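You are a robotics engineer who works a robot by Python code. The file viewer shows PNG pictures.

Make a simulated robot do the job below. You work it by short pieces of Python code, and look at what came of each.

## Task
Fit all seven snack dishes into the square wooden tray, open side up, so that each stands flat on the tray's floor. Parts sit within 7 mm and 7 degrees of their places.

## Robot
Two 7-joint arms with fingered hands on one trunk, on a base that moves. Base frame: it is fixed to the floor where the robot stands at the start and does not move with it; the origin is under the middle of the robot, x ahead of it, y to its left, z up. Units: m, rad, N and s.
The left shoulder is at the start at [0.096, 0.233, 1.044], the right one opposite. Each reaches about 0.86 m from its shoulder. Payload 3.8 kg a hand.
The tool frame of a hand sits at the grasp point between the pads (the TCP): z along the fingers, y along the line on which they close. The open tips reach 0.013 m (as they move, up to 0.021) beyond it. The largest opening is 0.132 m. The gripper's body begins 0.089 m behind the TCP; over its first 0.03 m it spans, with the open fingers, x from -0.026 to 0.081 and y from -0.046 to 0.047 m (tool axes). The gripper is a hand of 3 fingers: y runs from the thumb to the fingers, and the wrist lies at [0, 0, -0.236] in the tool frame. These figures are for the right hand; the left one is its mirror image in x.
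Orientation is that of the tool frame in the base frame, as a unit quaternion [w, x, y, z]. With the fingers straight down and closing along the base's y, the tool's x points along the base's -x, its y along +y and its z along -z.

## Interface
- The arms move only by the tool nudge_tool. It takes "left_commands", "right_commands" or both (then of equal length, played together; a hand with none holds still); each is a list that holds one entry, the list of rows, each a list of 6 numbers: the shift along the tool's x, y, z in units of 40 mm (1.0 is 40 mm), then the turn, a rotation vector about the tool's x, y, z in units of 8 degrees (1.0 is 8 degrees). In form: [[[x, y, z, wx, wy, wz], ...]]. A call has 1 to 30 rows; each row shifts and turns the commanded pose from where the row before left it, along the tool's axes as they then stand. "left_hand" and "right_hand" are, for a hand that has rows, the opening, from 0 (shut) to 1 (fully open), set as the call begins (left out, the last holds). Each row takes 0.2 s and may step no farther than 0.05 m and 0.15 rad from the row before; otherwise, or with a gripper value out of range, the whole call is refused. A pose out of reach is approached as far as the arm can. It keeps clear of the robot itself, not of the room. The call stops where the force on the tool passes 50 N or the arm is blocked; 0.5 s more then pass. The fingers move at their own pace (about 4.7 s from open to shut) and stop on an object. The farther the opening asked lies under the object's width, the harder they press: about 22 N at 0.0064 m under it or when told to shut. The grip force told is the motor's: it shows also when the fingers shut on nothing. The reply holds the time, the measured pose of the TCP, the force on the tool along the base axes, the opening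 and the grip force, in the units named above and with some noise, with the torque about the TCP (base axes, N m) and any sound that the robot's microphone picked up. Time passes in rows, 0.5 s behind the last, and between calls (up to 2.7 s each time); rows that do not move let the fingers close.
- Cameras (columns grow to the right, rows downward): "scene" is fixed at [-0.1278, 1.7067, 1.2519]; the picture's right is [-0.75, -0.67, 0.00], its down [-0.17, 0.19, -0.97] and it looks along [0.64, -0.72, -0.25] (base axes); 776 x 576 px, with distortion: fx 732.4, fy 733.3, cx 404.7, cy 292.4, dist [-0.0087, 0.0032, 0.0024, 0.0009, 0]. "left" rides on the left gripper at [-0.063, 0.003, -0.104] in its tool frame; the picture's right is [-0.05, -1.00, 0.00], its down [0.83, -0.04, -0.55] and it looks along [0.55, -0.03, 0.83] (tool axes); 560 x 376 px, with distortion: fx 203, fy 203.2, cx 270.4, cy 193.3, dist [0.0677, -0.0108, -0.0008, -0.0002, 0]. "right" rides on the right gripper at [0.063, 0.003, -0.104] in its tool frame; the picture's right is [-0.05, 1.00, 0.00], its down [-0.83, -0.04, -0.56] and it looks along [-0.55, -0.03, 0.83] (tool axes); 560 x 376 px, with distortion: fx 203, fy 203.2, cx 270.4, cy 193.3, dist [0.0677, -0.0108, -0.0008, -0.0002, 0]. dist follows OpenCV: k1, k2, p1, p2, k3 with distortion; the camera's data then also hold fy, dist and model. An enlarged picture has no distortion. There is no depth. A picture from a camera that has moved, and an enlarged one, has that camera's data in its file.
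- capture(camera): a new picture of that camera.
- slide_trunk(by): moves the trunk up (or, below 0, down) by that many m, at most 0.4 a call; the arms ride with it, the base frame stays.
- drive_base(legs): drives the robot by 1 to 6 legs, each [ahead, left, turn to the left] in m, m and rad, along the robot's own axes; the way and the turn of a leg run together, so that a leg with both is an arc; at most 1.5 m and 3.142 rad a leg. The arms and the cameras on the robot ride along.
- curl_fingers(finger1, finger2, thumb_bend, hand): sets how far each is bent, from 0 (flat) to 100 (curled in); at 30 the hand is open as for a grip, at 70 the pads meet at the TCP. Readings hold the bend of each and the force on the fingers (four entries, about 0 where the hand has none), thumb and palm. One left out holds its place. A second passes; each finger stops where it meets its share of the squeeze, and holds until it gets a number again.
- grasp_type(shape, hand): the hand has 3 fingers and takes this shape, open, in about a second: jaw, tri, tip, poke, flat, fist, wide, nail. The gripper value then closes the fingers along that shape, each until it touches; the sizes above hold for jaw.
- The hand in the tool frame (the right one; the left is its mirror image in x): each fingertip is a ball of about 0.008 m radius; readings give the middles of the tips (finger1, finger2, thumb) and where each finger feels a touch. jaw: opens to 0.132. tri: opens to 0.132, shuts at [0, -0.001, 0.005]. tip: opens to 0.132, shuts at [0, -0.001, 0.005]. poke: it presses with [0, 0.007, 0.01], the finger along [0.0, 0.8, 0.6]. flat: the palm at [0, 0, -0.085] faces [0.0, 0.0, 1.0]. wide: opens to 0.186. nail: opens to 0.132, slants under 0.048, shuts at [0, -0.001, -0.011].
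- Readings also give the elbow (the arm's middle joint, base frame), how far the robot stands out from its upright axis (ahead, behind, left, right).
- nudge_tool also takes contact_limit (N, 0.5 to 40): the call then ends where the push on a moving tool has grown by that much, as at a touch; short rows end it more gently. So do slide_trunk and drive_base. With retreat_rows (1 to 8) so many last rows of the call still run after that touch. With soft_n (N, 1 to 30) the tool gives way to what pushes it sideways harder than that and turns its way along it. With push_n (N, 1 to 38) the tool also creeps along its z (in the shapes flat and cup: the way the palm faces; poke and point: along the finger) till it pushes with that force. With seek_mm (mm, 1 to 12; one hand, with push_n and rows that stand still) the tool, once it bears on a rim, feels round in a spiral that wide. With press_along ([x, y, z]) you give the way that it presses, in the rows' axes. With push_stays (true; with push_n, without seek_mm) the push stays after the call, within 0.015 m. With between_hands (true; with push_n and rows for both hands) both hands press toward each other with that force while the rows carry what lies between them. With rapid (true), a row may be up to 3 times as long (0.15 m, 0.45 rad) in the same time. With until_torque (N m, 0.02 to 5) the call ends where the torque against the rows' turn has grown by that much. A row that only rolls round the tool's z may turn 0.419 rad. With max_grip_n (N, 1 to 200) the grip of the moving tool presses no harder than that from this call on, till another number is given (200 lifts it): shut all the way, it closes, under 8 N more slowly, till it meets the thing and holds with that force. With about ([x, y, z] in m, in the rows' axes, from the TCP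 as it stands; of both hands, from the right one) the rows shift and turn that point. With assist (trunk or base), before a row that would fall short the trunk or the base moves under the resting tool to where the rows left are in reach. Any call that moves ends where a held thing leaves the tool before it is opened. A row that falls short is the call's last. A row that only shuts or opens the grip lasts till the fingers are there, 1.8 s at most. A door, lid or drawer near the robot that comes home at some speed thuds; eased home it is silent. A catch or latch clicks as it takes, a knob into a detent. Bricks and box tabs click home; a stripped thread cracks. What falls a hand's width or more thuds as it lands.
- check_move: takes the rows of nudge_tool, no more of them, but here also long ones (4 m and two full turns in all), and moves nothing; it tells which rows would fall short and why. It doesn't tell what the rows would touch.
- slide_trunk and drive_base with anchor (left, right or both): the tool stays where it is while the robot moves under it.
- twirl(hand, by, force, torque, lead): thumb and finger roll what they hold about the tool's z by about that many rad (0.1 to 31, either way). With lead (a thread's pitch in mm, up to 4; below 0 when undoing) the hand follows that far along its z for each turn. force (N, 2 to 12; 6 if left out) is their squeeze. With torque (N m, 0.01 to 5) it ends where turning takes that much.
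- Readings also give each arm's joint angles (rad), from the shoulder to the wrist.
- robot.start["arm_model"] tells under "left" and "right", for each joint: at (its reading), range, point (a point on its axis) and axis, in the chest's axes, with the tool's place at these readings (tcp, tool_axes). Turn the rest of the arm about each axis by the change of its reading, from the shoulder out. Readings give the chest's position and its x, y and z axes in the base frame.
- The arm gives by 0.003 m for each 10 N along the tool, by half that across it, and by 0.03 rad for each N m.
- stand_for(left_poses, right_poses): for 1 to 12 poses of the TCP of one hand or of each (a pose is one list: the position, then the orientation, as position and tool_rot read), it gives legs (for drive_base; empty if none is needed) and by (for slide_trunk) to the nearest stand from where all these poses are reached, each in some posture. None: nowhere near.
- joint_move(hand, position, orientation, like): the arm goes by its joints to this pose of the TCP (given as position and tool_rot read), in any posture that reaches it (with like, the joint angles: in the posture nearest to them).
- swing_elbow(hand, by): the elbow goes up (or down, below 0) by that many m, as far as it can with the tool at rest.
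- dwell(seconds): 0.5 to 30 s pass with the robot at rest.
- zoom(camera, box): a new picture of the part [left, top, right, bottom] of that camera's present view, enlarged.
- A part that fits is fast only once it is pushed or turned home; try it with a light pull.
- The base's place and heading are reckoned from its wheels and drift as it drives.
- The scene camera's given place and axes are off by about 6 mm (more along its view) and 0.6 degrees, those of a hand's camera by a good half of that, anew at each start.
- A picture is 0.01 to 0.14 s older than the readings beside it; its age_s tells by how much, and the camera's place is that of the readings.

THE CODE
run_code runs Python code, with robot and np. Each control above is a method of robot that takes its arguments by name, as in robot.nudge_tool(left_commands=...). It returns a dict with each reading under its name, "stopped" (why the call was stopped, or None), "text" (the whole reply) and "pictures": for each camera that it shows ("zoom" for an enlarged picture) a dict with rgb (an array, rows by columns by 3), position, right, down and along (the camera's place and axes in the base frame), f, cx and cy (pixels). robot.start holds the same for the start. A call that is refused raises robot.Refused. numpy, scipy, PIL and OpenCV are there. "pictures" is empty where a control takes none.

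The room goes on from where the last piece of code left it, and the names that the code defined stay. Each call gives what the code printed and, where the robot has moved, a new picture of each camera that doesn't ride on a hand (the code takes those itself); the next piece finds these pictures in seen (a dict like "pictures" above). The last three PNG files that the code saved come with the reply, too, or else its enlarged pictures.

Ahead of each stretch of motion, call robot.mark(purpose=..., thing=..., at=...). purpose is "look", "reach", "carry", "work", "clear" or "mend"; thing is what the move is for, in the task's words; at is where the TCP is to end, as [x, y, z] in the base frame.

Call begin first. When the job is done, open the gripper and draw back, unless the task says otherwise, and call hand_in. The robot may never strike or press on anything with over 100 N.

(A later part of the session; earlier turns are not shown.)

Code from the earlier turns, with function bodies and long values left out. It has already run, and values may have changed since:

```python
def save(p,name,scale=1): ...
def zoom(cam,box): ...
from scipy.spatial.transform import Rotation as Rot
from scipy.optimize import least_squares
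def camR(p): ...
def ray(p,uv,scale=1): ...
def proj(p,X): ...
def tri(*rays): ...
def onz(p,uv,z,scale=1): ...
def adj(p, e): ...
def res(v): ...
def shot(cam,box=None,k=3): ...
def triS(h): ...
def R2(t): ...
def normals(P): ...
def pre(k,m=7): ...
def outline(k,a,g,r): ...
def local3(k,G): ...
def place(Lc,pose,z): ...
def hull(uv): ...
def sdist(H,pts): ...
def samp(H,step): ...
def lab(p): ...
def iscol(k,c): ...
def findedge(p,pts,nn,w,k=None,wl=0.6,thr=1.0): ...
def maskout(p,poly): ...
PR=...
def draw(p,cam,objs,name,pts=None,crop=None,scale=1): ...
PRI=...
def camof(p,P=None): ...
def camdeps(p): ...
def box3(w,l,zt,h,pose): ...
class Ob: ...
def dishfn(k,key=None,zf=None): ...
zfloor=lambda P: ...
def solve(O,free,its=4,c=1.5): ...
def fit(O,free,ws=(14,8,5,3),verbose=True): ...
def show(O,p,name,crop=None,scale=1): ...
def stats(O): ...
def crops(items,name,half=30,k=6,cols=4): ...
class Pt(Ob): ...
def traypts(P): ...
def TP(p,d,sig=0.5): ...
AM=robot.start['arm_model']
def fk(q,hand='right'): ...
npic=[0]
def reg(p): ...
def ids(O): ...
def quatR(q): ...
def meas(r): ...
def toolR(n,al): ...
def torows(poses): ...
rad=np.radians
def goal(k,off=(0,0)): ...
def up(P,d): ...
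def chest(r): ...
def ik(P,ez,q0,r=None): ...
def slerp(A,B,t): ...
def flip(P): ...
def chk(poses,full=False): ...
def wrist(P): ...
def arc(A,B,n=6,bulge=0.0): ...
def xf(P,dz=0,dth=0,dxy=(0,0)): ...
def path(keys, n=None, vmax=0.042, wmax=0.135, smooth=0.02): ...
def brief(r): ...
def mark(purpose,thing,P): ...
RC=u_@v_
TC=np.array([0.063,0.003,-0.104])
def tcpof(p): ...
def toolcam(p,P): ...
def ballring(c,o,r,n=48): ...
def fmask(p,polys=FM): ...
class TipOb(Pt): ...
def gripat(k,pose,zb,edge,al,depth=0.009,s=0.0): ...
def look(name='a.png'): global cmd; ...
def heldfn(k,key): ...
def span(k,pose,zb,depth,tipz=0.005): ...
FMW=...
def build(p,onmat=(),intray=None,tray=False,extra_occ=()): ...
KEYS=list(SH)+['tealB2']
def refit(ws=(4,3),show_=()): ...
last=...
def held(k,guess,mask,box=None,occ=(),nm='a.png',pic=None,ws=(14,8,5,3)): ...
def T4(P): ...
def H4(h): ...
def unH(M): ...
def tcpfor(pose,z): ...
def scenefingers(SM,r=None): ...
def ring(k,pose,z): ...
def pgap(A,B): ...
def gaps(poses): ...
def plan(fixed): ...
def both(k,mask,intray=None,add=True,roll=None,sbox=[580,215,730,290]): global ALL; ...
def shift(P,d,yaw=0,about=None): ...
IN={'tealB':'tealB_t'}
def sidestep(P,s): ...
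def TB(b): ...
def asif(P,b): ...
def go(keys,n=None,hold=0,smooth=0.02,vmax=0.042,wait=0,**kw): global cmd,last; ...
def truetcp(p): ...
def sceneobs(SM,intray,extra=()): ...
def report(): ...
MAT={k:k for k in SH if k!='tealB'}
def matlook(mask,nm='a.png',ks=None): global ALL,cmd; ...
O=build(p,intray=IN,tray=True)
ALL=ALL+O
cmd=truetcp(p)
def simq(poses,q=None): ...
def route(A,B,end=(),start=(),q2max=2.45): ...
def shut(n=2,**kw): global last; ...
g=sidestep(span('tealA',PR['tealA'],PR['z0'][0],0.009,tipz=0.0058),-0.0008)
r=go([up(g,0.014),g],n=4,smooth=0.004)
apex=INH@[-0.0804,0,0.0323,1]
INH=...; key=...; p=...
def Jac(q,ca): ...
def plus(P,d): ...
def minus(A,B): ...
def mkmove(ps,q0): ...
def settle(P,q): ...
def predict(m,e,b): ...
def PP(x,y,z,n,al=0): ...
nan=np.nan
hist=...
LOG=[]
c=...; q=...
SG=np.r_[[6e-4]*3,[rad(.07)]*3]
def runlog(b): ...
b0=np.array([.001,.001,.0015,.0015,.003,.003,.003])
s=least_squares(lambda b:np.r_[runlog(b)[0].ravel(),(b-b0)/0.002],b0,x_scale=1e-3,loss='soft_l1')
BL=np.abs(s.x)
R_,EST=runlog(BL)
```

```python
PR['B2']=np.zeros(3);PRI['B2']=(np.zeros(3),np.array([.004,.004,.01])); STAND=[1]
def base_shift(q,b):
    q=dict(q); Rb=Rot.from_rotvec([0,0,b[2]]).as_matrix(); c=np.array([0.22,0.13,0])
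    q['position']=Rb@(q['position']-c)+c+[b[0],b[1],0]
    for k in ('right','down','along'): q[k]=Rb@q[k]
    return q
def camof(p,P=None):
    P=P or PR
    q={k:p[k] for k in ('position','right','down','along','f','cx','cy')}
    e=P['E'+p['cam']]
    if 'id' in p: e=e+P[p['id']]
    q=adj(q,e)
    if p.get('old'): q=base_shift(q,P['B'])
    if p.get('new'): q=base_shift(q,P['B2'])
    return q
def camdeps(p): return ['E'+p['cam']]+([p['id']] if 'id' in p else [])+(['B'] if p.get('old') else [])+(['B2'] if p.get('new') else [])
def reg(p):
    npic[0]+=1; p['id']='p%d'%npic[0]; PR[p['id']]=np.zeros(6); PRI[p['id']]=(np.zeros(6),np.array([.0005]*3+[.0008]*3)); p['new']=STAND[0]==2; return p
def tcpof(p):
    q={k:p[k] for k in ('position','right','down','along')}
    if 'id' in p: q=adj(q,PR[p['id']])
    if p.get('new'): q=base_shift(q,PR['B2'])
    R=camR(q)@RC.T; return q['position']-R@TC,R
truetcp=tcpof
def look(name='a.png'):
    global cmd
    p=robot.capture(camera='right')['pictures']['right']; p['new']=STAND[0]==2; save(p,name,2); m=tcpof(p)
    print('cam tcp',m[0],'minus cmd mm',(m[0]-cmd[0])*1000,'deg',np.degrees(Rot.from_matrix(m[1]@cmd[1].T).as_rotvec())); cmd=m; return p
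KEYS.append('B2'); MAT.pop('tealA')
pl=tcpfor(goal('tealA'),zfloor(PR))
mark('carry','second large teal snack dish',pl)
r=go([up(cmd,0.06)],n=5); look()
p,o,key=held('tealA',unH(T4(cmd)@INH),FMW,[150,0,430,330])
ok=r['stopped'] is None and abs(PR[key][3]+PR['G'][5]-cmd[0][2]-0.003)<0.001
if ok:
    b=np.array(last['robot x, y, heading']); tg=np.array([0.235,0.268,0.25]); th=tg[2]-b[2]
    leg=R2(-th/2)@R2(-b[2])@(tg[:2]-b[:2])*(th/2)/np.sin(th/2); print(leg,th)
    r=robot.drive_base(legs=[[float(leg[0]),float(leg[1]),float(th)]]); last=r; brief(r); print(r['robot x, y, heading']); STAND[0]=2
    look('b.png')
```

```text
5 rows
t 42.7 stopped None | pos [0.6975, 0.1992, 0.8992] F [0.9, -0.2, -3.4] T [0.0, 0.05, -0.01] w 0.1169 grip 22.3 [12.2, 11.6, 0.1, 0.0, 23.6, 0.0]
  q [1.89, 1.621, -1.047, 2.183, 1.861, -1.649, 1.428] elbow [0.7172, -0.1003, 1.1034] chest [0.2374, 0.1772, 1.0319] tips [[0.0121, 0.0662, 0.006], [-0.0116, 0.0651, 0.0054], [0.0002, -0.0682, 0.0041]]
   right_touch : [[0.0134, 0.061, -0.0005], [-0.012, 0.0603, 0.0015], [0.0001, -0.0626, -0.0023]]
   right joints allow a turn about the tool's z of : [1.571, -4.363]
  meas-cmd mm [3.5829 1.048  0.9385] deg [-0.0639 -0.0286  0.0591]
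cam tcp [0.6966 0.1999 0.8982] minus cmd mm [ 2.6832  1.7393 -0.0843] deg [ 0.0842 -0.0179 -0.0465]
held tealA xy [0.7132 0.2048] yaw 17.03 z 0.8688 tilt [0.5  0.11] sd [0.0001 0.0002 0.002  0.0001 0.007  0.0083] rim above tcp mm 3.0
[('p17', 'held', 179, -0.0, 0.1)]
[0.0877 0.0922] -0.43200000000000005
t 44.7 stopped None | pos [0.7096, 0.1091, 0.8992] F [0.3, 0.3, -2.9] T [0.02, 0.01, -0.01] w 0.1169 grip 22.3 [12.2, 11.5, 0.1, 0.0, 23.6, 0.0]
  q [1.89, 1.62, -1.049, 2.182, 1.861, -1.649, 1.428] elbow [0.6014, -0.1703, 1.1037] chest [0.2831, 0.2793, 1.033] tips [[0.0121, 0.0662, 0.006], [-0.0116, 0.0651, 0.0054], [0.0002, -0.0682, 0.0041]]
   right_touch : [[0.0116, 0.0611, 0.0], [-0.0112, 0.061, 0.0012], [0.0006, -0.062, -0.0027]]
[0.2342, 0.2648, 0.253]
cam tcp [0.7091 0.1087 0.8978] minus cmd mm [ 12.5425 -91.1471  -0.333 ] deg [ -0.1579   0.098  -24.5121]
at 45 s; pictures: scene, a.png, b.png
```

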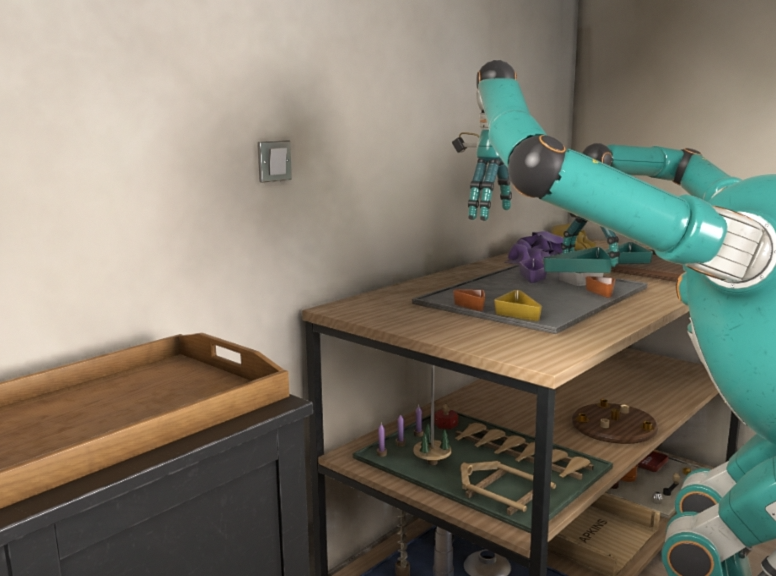

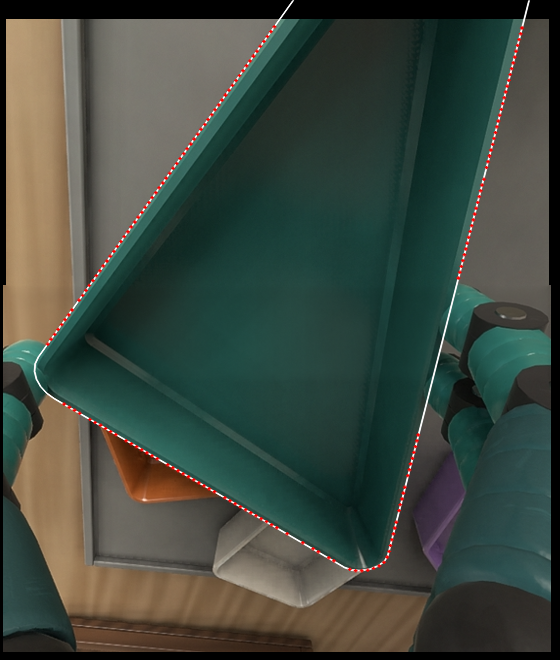

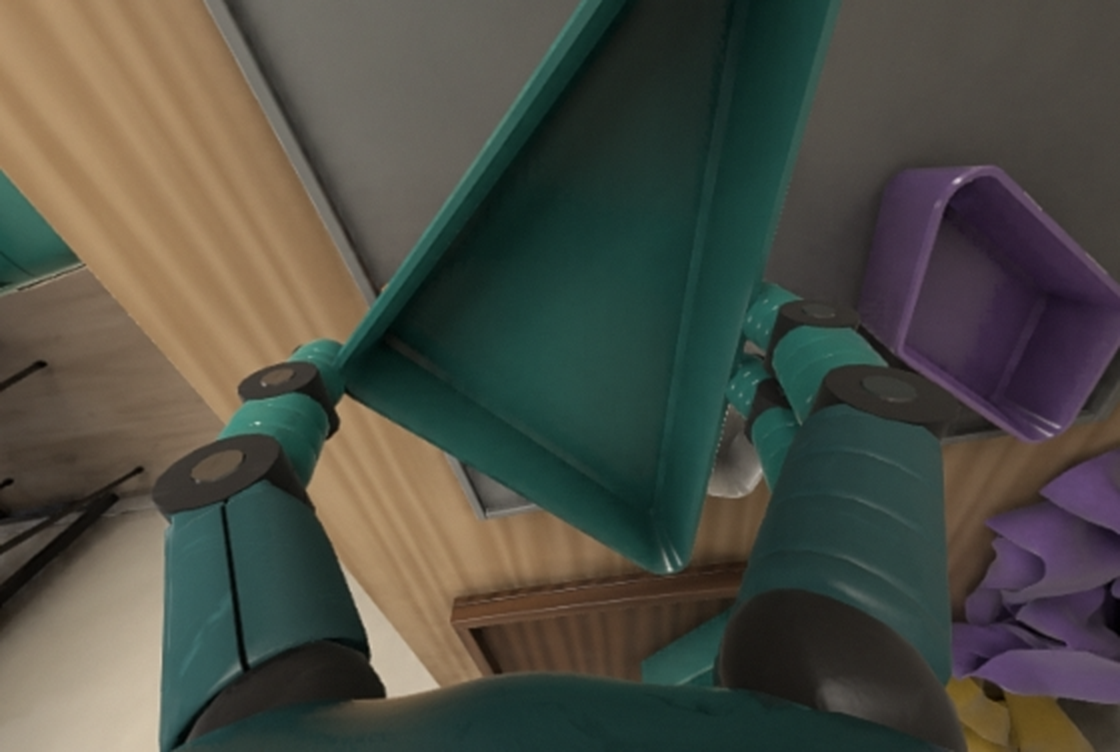

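```python
SHO=chest(last)[0]+chest(last)[1]@np.array(AM['right']['point'][1]); print(SHO)
p,o,key=held('tealA',unH(T4(cmd)@INH),FMW,None,nm=None)
hf=heldfn('tealA',key)
SM=shot('scene',[510,225,660,300],5); SM['old']=True; scenefingers(SM)
O=[o,Ob(SM,hf,[key,'G'],'tealA',name='held',occ=[dishfn('tealB','tealB_t',zfloor)])]+build(p,MAT,IN,tray=True,extra_occ=[hf])
fit(O,['B2',key,p['id']],ws=(12,8,4,3)); stats(O); show(O,p,'b.png')
ALL=ALL+O; KEYS.append(key)
cmd=tcpof(p); INH=np.linalg.inv(T4(cmd))@H4(PR[key])
GO=plan({k:PR[v] for k,v in IN.items()})
pl=tcpfor(goal('tealA',(-0.002,-0.0005)),zfloor(PR))
ks=route(cmd,up(pl,.058),[up(pl,.058),up(pl,0.042)])
mark('carry','second large teal snack dish',pl)
r=go(ks,n=17,smooth=0.012); look('a.png')
```

```text
[0.3868 0.0653 1.0421]
held tealA xy [0.7263 0.1063] yaw -7.47 z 0.8683 tilt [0.34 0.01] sd [0.0001 0.0002 0.002  0.0001 0.0038 0.0096] rim above tcp mm 2.8
[('p18', 'held', 188, -0.0, 0.1)]
B2 [-0.001  -0.0022  0.0058] +- [0.0006 0.0014 0.0021]
hp18 [ 0.7255  0.1069 -0.1245  0.8684  0.0046 -0.0007] +- [0.0003 0.0004 0.0025 0.0002 0.002  0.0041]
p18 [-0.      0.      0.     -0.0002 -0.0003 -0.0003] +- [0.0005 0.0004 0.0003 0.0007 0.0008 0.0008]
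[('p18', 'held', 185, -0.0, 0.1), ('scene', 'held', 60, -0.0, 0.1), ('p18', 'white', 4, 0.2, 0.2), ('p18', 'purple', 77, 0.0, 0.2), ('p18', 'tealB', 10, 0.6, 0.6), ('p18', 'in1', 41, -0.0, 0.1), ('p18', 'in2', 4, -1.6, 1.6), ('p18', 'out2', 6, -0.5, 0.5), ('p18', 'floor2', 5, 0.2, 0.3)]
offsets {'tealA': [1.5, -1.3], 'yellow': [-0.8, 0.8], 'orangeA': [0.5, 1.0], 'orangeB': [-0.1, -1.3], 'white': [-0.2, 0.2], 'purple': [-0.9, -1.3]}
gaps {'tealB/far': 1.1, 'tealB/tealA': 3.0, 'tealB/orangeA': 3.3, 'tealB/white': 3.2, 'tealA/right': 1.1, 'tealA/orangeB': 3.4, 'tealA/purple': 3.9, 'yellow/near': 1.5, 'yellow/left': 1.5, 'yellow/white': 3.2, 'yellow/purple': 3.8, 'orangeA/left': 1.4, 'orangeA/white': 3.3, 'orangeB/white': 3.3, 'orangeB/purple': 3.0, 'white/left': 7.2, 'purple/near': 1.5}
curve 0 0 q min [ 1.63  1.62 -1.49  1.08  1.86 -1.65  1.13] max [ 1.89  2.26 -1.05  2.19  2.05 -1.47  1.43]
17 rows
t 48.5 stopped None | pos [0.724, -0.3795, 0.886] F [-0.6, 1.5, -3.1] T [0.02, 0.02, 0.0] w 0.1169 grip 22.4 [12.3, 11.0, 0.1, 0.0, 23.0, 0.0]
  q [1.587, 2.126, -1.463, 1.075, 2.068, -1.466, 1.124] elbow [0.4642, -0.2341, 1.1408] chest [0.2831, 0.2792, 1.033] tips [[0.0125, 0.0653, 0.0051], [-0.0116, 0.0651, 0.0054], [0.0002, -0.0682, 0.0041]]
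   right_touch : [[0.0115, 0.0611, -0.0006], [-0.0116, 0.061, 0.0008], [-0.0002, -0.0626, -0.0037]]
   right joints allow a turn about the tool's z of : [1.92, -4.014]
  meas-cmd mm [-2.6344 -2.4507  2.0526] deg [ 0.1784 -0.2992 -0.1477]
cam tcp [ 0.7271 -0.3776  0.8846] minus cmd mm [ 0.4844 -0.5664  0.686 ] deg [ 0.0854 -0.1972  0.2203]
at 48 s; pictures: scene, b.png, a.png
```

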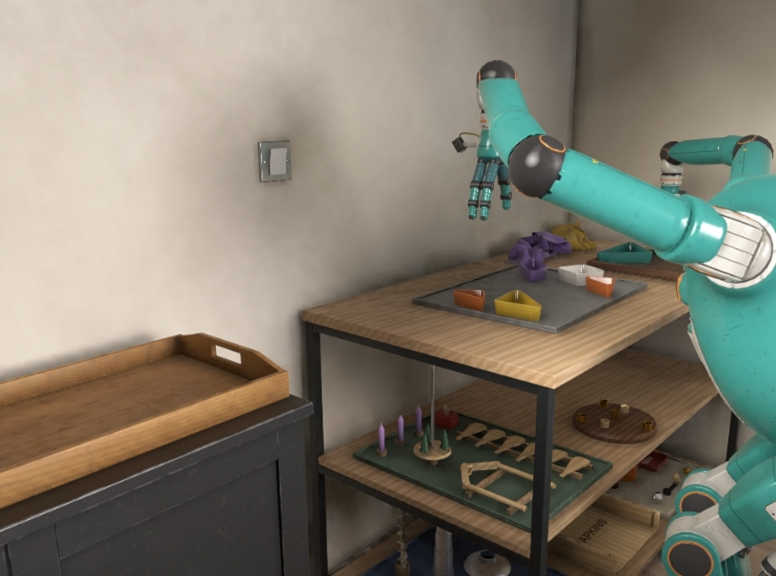

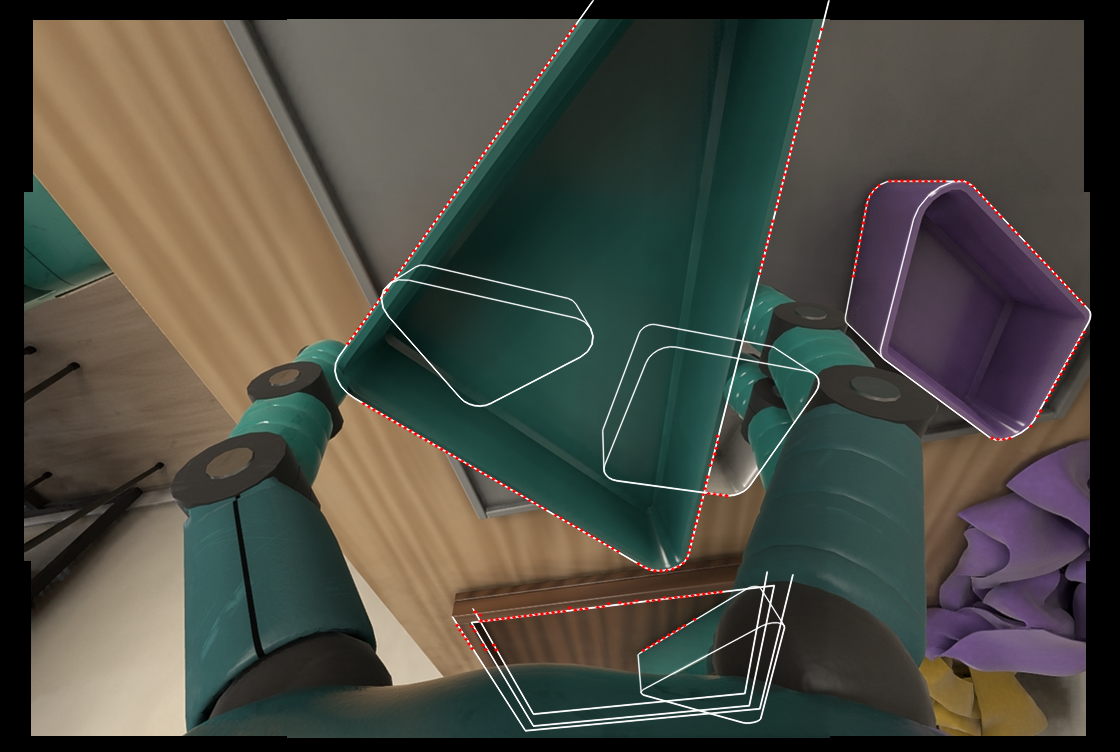

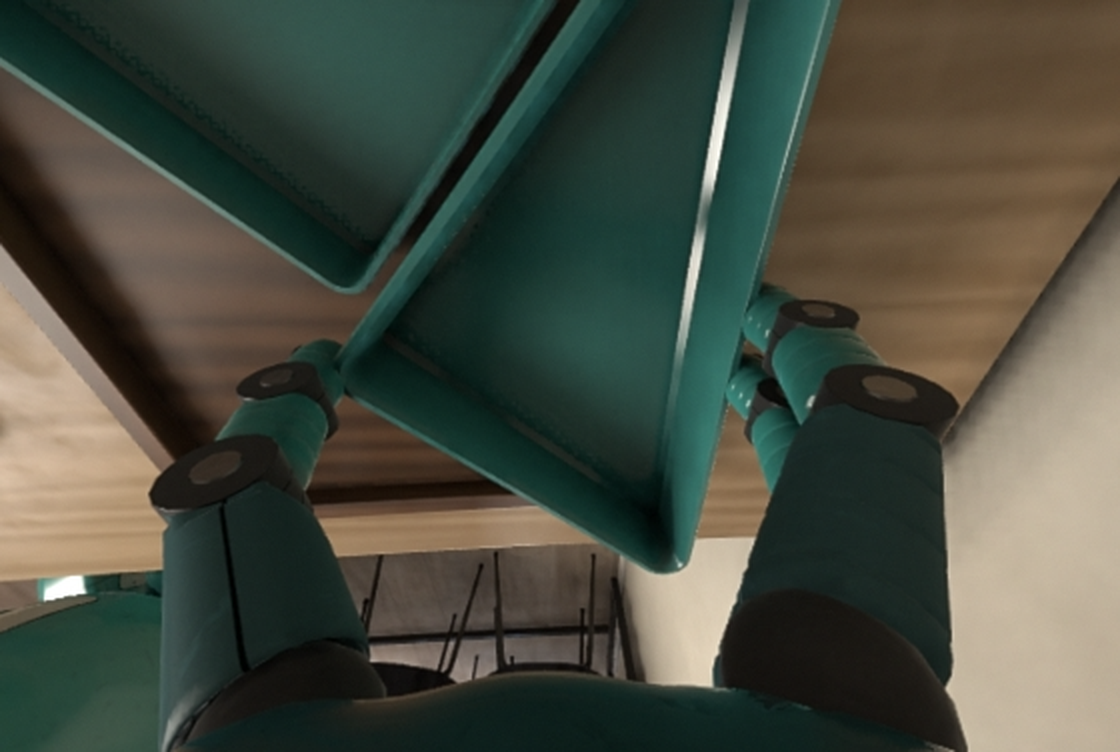

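```python
def hover(k,mask,add=True,nm='a.png',pic=None,dg=None):
    global ALL,cmd,INH
    gs=unH(T4(cmd)@INH)+(0 if dg is None else np.array(dg))
    p,o,key=held(k,gs,mask,None,nm=None,pic=pic,ws=(8,5,3) if dg is None else (20,14,8,5,3))
    hf=heldfn(k,key)
    O=[o]+build(p,intray=IN,tray=True,extra_occ=[hf])
    fit(O,[key,p['id']],ws=(6,4,3),verbose=False)
    if add: ALL=ALL+O; KEYS.append(key); refit(ws=(3,),show_=['B2',p['id']])
    h=PR[key]; print('held vs nominal mm',(R2(-PR['tray'][2])@(h[:2]-goal(k)[:2])*1000).round(1),'yaw',round((np.degrees(h[2]-goal(k)[2])+180)%360-180,2),'above floor',round((h[3]-zfloor(PR))*1000,1),'tilt',np.degrees(h[4:]).round(2))
    X=hf(PR); n=len(X)//2; print('corner heights',((X[n+3::7,2]-zfloor(PR))*1000).round(1))
    print('gaps',{'/'.join(kk):round(float(g)*1000,1) for kk,g in gaps({k:h[:3],**{a:PR[v] for a,v in IN.items()}}).items() if g<0.009 and kk[0]==k})
    stats(O); show(O,p,nm); cmd=tcpof(p); INH=np.linalg.inv(T4(cmd))@H4(h)
    return p,key
p,key=hover('tealA',FMW)
def tipgaps(P,tips=None):
    out=[]
    for t in (tips or last['right_fingertips']):
        c=P[0]+P[1]@np.array(t); out.append({k:round(float(sdist(ring(k,PR[v],PR['G'][5]),c[None,:2])[0]-0.008)*1000,1) for k,v in IN.items()})
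    return out
for dx in (-0.002,-0.001,0): print(dx,tipgaps(tcpfor(goal('tealA',(dx,-0.001)),zfloor(PR))))
```

```text
held tealA xy [ 0.7274 -0.3947] yaw -88.27 z 0.8553 tilt [ 0.32 -0.31] sd [0.0002 0.0001 0.0021 0.0001 0.009  0.0049] rim above tcp mm 3.0
[('p19', 'held', 191, -0.0, 0.1)]
G [0.0648 0.0012 0.0107 0.005  0.0071 0.0324] +- [0.0002 0.0002 0.0001 0.0002 0.0002 0.0001]
z0 [0.8094] +- [0.001]
Eright [-0.0004  0.0025 -0.0042 -0.0006  0.0058  0.0084] +- [0.0004 0.0006 0.0009 0.0006 0.0008 0.0009]
tray [ 0.7265 -0.3076  0.0268] +- [0.0004 0.0005 0.0014]
T [0.2569 0.2828 0.8246 0.0121 0.0205] +- [0.0004 0.0004 0.0011 0.0002 0.0005]
B2 [-0.0008 -0.0008  0.0032] +- [0.0006 0.001  0.0015]
p19 [-0.      0.0002 -0.     -0.0002 -0.      0.0001] +- [0.0004 0.0004 0.0004 0.0008 0.0007 0.0008]
held vs nominal mm [-2.7 -0.5] yaw 0.08 above floor 42.9 tilt [ 0.35 -0.28]
corner heights [42.2 43.3 43.4]
gaps {'tealA/right': 1.7, 'tealA/tealB': 5.4}
[('p19', 'held', 194, -0.0, 0.1), ('p19', 'tealB', 114, -0.0, 0.1), ('p19', 'in1', 8, -3.2, 3.2), ('p19', 'out1', 37, -0.0, 0.1), ('p19', 'floor1', 43, 0.1, 0.2), ('p19', 'in2', 23, -0.6, 0.6), ('p19', 'out2', 29, 0.4, 0.4), ('p19', 'floor2', 14, 0.5, 0.5)]
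-0.002 [{'tealB': 82.1}, {'tealB': 99.1}, {'tealB': 1.3}]
-0.001 [{'tealB': 81.4}, {'tealB': 98.4}, {'tealB': 0.3}]
0 [{'tealB': 80.7}, {'tealB': 97.6}, {'tealB': -0.7}]
at 48 s; pictures: a.png
```

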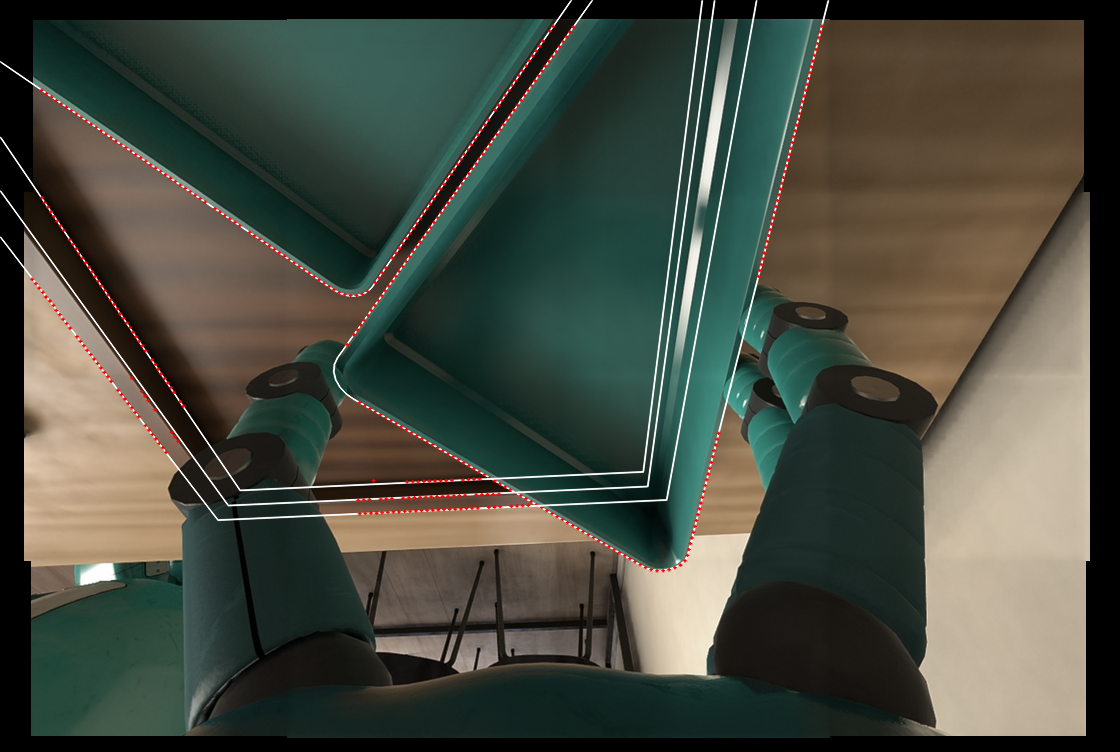

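```python
def level(P,lim=rad(0.8)):
    # keep the hand's present lean where the dish hangs level within the fit's noise
    d=Rot.from_matrix(P[1]@cmd[1].T).as_rotvec(); return np.linalg.norm(d[:2])<lim
def aim(k,pose,z):
    P=tcpfor(pose,z)
    if level(P):
        h=unH(T4(cmd)@INH); M=H4(np.r_[pose,z,h[4:]])@np.linalg.inv(INH); P=(M[:3,3],M[:3,:3])
    return P
pl=aim('tealA',goal('tealA',(-0.002,0.0)),zfloor(PR)); print(pl[0]-cmd[0])
mark('carry','second large teal snack dish',pl)
r=go([up(pl,0.033),up(pl,0.002)],n=7,smooth=0.003,contact_limit=4); look('b.png')
p,key=hover('tealA',FMW,add=False)
```

```text
[ 0.0007  0.0005 -0.0429]
7 rows
t 50.8 stopped None | pos [0.7253, -0.3779, 0.8445] F [0.5, 0.3, -3.5] T [0.04, -0.01, 0.01] w 0.1169 grip 21.8 [12.1, 11.0, 0.0, 0.0, 23.0, 0.0]
  q [1.555, 2.11, -1.566, 1.126, 2.133, -1.333, 1.122] elbow [0.4687, -0.2304, 1.1341] chest [0.283, 0.2792, 1.033] tips [[0.0125, 0.0653, 0.0051], [-0.0116, 0.0651, 0.0054], [0.0002, -0.0682, 0.0041]]
   right_touch : [[0.0117, 0.0603, 0.0008], [-0.012, 0.0606, 0.0008], [-0.0007, -0.0627, -0.0026]]
   right joints allow a turn about the tool's z of : [1.92, -4.189]
  meas-cmd mm [-1.2269 -1.012   0.6914] deg [ 0.0949 -0.1116 -0.1367]
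cam tcp [ 0.7252 -0.377   0.845 ] minus cmd mm [-1.3593 -0.141   1.1684] deg [-0.0262 -0.0605  0.0512]
held tealA xy [ 0.7255 -0.3943] yaw -88.42 z 0.8157 tilt [ 0.35 -0.26] sd [0.0002 0.0001 0.002  0.0001 0.0088 0.0048] rim above tcp mm 3.1
[('p20', 'held', 194, -0.0, 0.0)]
held vs nominal mm [-2.2  0.7] yaw 0.05 above floor 2.4 tilt [ 0.33 -0.3 ]
corner heights [1.6 2.8 2.9]
gaps {'tealA/right': 3.0, 'tealA/tealB': 4.3}
[('p20', 'held', 192, -0.0, 0.0), ('p20', 'tealB', 86, 0.0, 0.1), ('p20', 'out1', 27, -1.3, 1.3), ('p20', 'floor1', 18, 0.3, 0.3), ('p20', 'in2', 17, -1.0, 1.0), ('p20', 'out2', 42, -0.3, 0.3), ('p20', 'floor2', 36, 0.4, 0.4)]
at 51 s; pictures: scene, b.png, a.png
```

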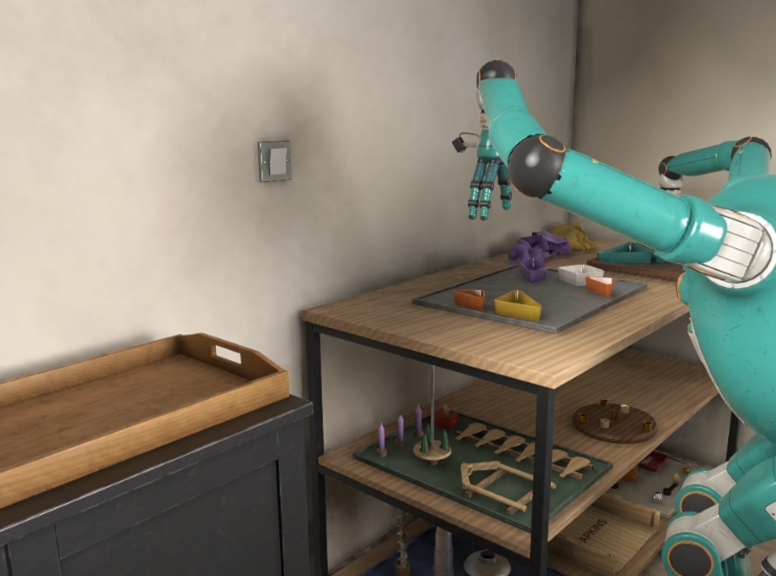

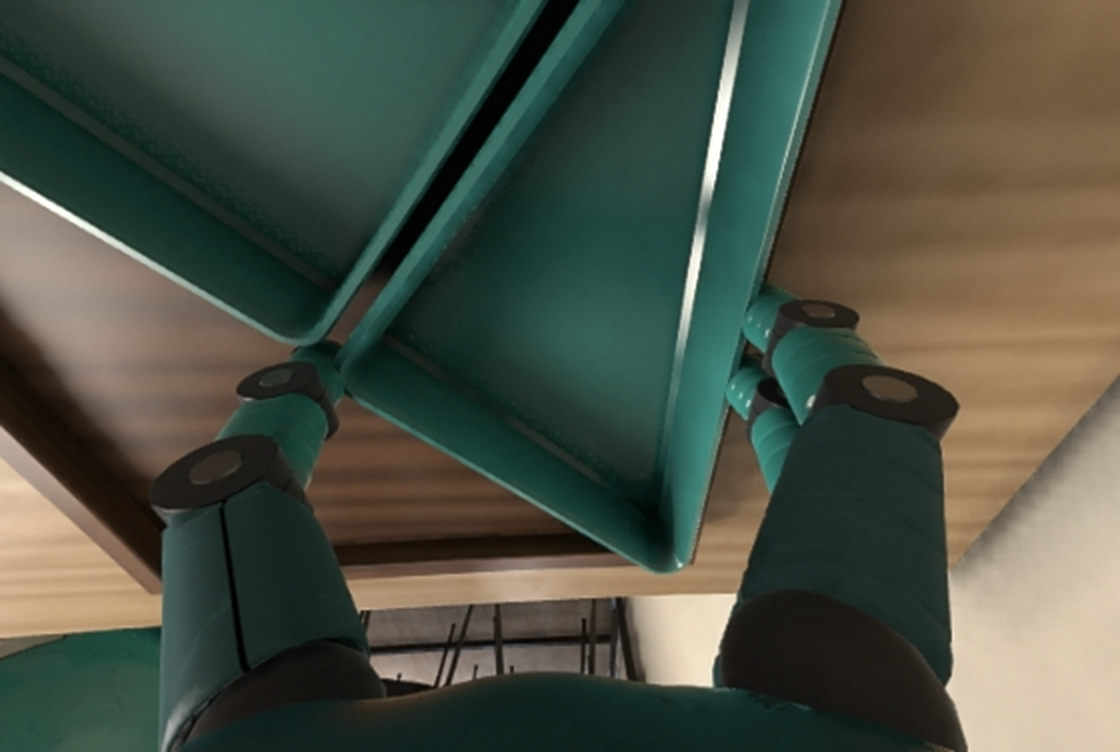

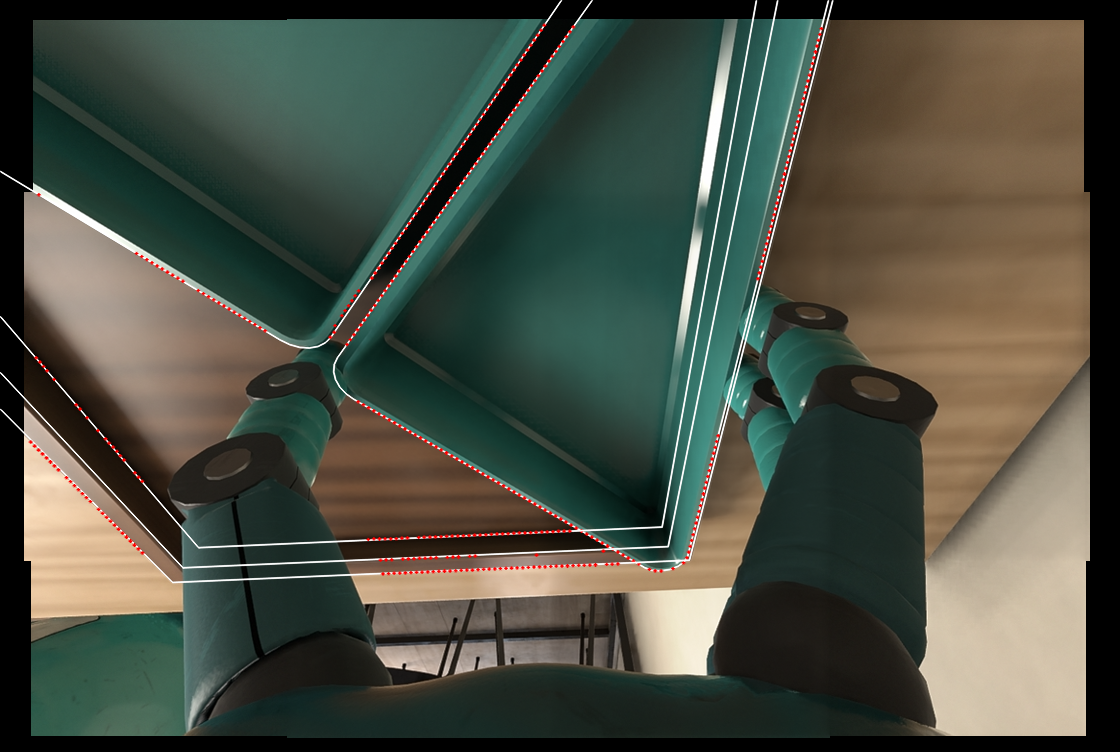

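```python
pl=aim('tealA',goal('tealA',(-0.0003,-0.0014)),zfloor(PR)); print(pl[0]-cmd[0])
r=go([up(pl,0.0012),up(pl,-0.001)],n=3,hold=2,smooth=0.0005,contact_limit=6); look('b.png')
p,key=hover('tealA',FMW,add=False); print(tipgaps(cmd))
```

```text
[ 0.0019 -0.0021 -0.0024]
5 rows
t 52.0 stopped None | pos [0.7273, -0.3782, 0.8419] F [-0.2, 0.4, 1.1] T [-0.05, 0.01, -0.01] w 0.1162 grip 21.8 [11.9, 10.7, 0.1, 0.0, 23.3, 0.0]
  q [1.553, 2.1, -1.569, 1.112, 2.136, -1.328, 1.117] elbow [0.4701, -0.2319, 1.1346] chest [0.2828, 0.2795, 1.033] tips [[0.0125, 0.0653, 0.0051], [-0.0116, 0.0651, 0.0054], [0.0001, -0.0677, 0.0035]]
   left_mean force : [-0.07, 0.15, -0.16]
   right_mean force : [0.02, 0.09, 0.96]
   right_touch : [[0.0119, 0.0593, -0.0003], [-0.0111, 0.0601, 0.0008], [0.0007, -0.0618, -0.0039]]
   right joints allow a turn about the tool's z of : [1.92, -4.014]
  meas-cmd mm [-0.8736  0.0015  1.1667] deg [-0.2145 -0.0131 -0.2553]
cam tcp [ 0.7265 -0.3775  0.8417] minus cmd mm [-1.64    0.748   0.9625] deg [-0.287   0.0622  0.0417]
held tealA xy [ 0.7267 -0.3947] yaw -88.43 z 0.8129 tilt [-0.06  0.07] sd [0.0002 0.0001 0.002  0.0001 0.0086 0.0047] rim above tcp mm 3.6
[('p21', 'held', 195, -0.0, 0.0)]
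held vs nominal mm [-1.2 -0.7] yaw 0.02 above floor -0.1 tilt [-0.05  0.05]
corner heights [ 0.1 -0.1 -0.1]
gaps {'tealA/right': 1.6, 'tealA/tealB': 4.6}
[('p21', 'held', 193, -0.0, 0.0), ('p21', 'tealB', 84, 0.1, 0.1), ('p21', 'in1', 1, -0.0, 0.0), ('p21', 'out1', 24, -0.2, 0.2), ('p21', 'floor1', 18, 0.9, 0.9), ('p21', 'in2', 18, -0.7, 0.7), ('p21', 'out2', 42, -0.1, 0.1), ('p21', 'floor2', 35, 0.6, 0.6)]
[{'tealB': 81.3}, {'tealB': 98.3}, {'tealB': 0.7}]
at 52 s; pictures: scene, b.png, a.png
```

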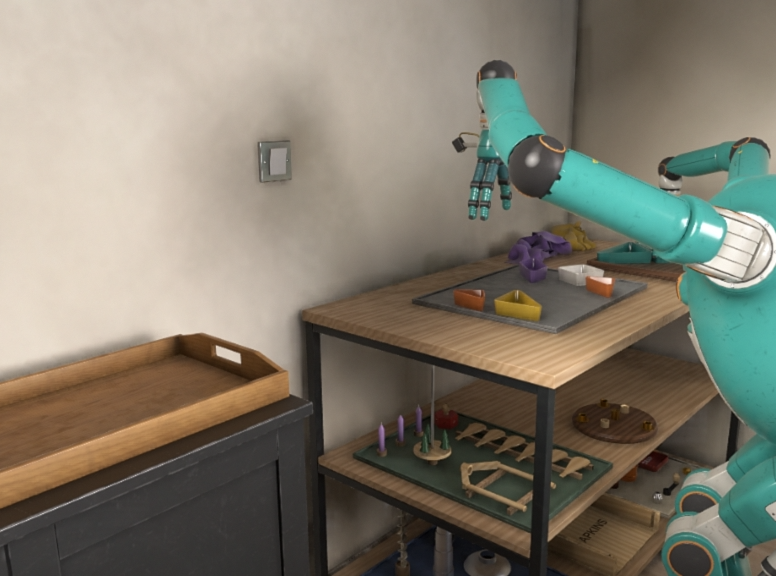

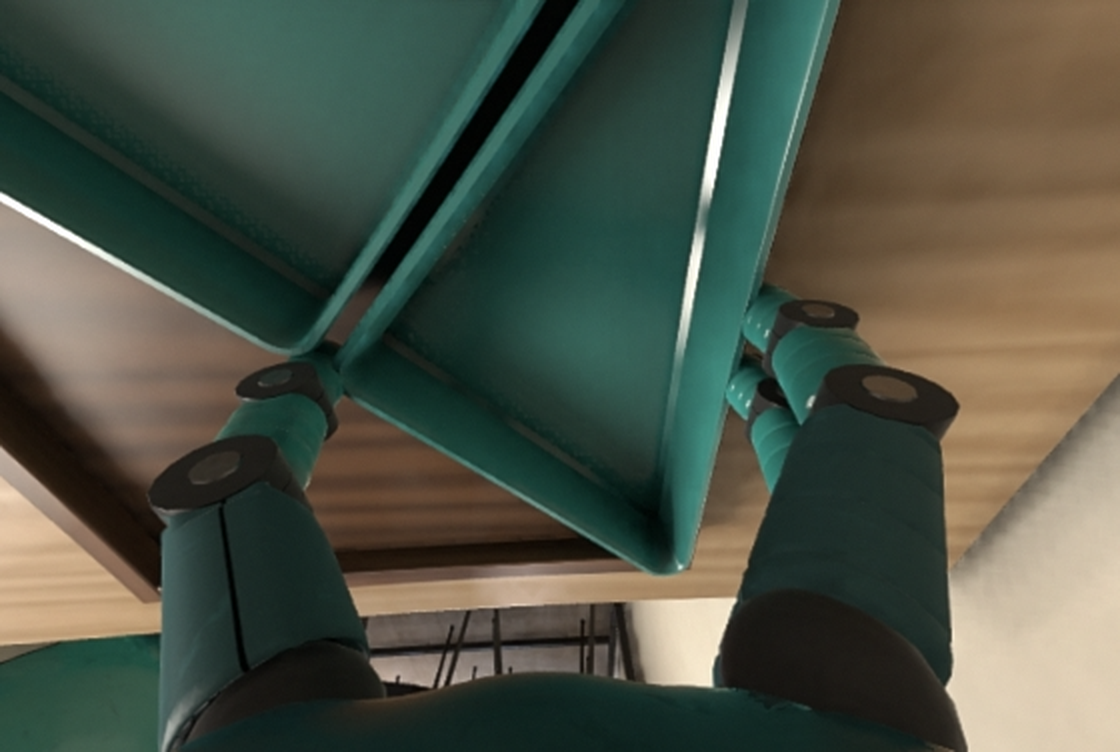

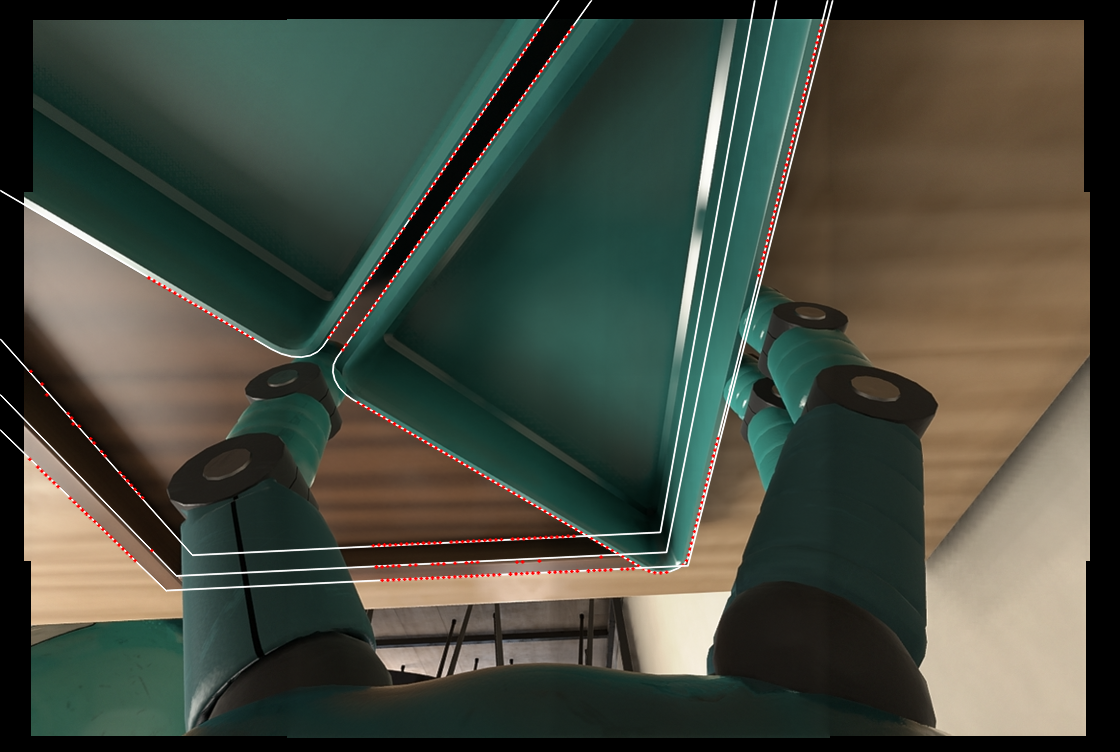

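```python
PR['tealA_t']=PR[key][:3].copy(); IN['tealA']='tealA_t'
def traylook(mask,moved,nm='a.png',scene=False):
    global ALL,cmd
    p=fmask(reg(shot('right',None,2)),mask)
    for k in moved:
        nk=k+'_'+p['id']; PR[nk]=PR[IN[k]].copy(); PRI[nk]=(PR[nk].copy(),np.array([.001,.001,.01])); IN[k]=nk; KEYS.append(nk)
    O=build(p,intray=IN,tray=True)
    fit(O,[IN[k] for k in moved]+[p['id']],ws=(6,4),verbose=False)
    ALL=ALL+O; refit(ws=(3,),show_=['B2',p['id']]); stats(O); show(O,p,nm); report(); cmd=tcpof(p); return p
A=shift(cmd,[-0.002,0,0.036]); mark('clear','second large teal snack dish',A)
r=go([A],n=3,wait=2,right_hand=0.73); look('b.png')
p=traylook(FMW,['tealA','tealB'])
g=flip(span('yellow',PR['yellow'],PR['z0'][0],0.009,tipz=0.008))
ks=route(up(cmd,.012),up(g,.05),[up(g,.05),up(g,0.032)])
print(chk([cmd]+ks+[g]))
if r['stopped'] is None:
    mark('reach','yellow snack dish',g)
    r=go(ks,smooth=0.02,right_hand=0.54); look('b.png'); save(zoom('scene',[440,200,600,330]),'c.png',1.5)
```

```text
6 rows
t 55.0 stopped None | pos [0.7244, -0.3795, 0.8776] F [0.1, -0.6, 1.0] T [-0.03, 0.06, 0.03] w 0.1338 grip 0.1 [0.0, 0.0, 0.0, 0.0, 0.1, 0.0]
  q [1.562, 2.121, -1.482, 1.08, 2.094, -1.433, 1.121] elbow [0.465, -0.2341, 1.1397] chest [0.2829, 0.2794, 1.033] tips [[0.0132, 0.075, 0.0036], [-0.0119, 0.0763, 0.0041], [-0.0003, -0.0775, 0.0035]]
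   right joints allow a turn about the tool's z of : [1.92, -4.014]
  meas-cmd mm [-1.0454 -1.9993  0.3336] deg [ 0.3006  0.0527 -0.5147]
cam tcp [ 0.7239 -0.3792  0.8764] minus cmd mm [-1.5151 -1.7271 -0.9141] deg [ 0.2729  0.2407 -0.2954]
G [0.0649 0.0012 0.0107 0.005  0.007  0.0324] +- [0.0002 0.0001 0.0001 0.0002 0.0002 0.0001]
z0 [0.8095] +- [0.0011]
Eright [-0.0005  0.0024 -0.0043 -0.0005  0.0055  0.0084] +- [0.0003 0.0006 0.001  0.0006 0.0008 0.0009]
tray [ 0.7263 -0.3074  0.027 ] +- [0.0004 0.0004 0.0013]
T [0.2568 0.2827 0.8249 0.0122 0.0207] +- [0.0004 0.0004 0.0011 0.0002 0.0005]
B2 [-0.0006 -0.0005  0.003 ] +- [0.0006 0.0009 0.0013]
p22 [-0.0002 -0.001   0.0007  0.0007 -0.0003 -0.    ] +- [0.0004 0.0003 0.0003 0.0007 0.0007 0.0008]
[('p22', 'tealB', 118, 0.0, 0.0), ('p22', 'tealA', 191, 0.1, 0.1), ('p22', 'in1', 10, -3.3, 3.3), ('p22', 'out1', 33, -0.1, 0.2), ('p22', 'floor1', 39, 0.4, 0.4), ('p22', 'in2', 24, -0.9, 0.9), ('p22', 'out2', 50, -0.1, 0.2), ('p22', 'floor2', 35, 0.0, 0.1), ('p22', 'out3', 80, 0.1, 0.1)]
tealB off mm [ 1.1 -0.3] deg -0.04
tealA off mm [-1.1 -1.2] deg 0.02
{'tealB/far': 1.1, 'tealB/tealA': 4.5, 'tealA/right': 1.0}
curve 0 0 q min [ 1.56  0.7  -1.48  1.08  1.62 -1.76  0.64] max [ 2.07  2.24 -1.02  2.1   2.09 -1.41  1.24]
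every row is in reach
23 rows
t 59.8 stopped None | pos [0.7454, 0.3892, 0.8742] F [0.2, -0.7, -0.1] T [0.01, -0.02, -0.01] w 0.0981 grip 0.1 [0.0, 0.0, 0.0, 0.1, 0.0, 0.1]
  q [2.065, 0.688, -1.14, 1.522, 1.609, -1.751, 0.621] elbow [0.7088, 0.1024, 1.0574] chest [0.2829, 0.2794, 1.0327] tips [[0.0123, 0.0581, 0.0043], [-0.0119, 0.0578, 0.0048], [-0.0002, -0.0599, 0.003]]
   right joints allow a turn about the tool's z of : [2.269, -3.491]
  meas-cmd mm [ 4.7868 -0.0268  1.243 ] deg [-0.3624  0.0003 -0.1338]
cam tcp [0.7439 0.39   0.8716] minus cmd mm [ 3.2485  0.7595 -1.3989] deg [-0.3366 -0.0235  0.1281]
at 60 s; pictures: scene, a.png, b.png, c.png
```

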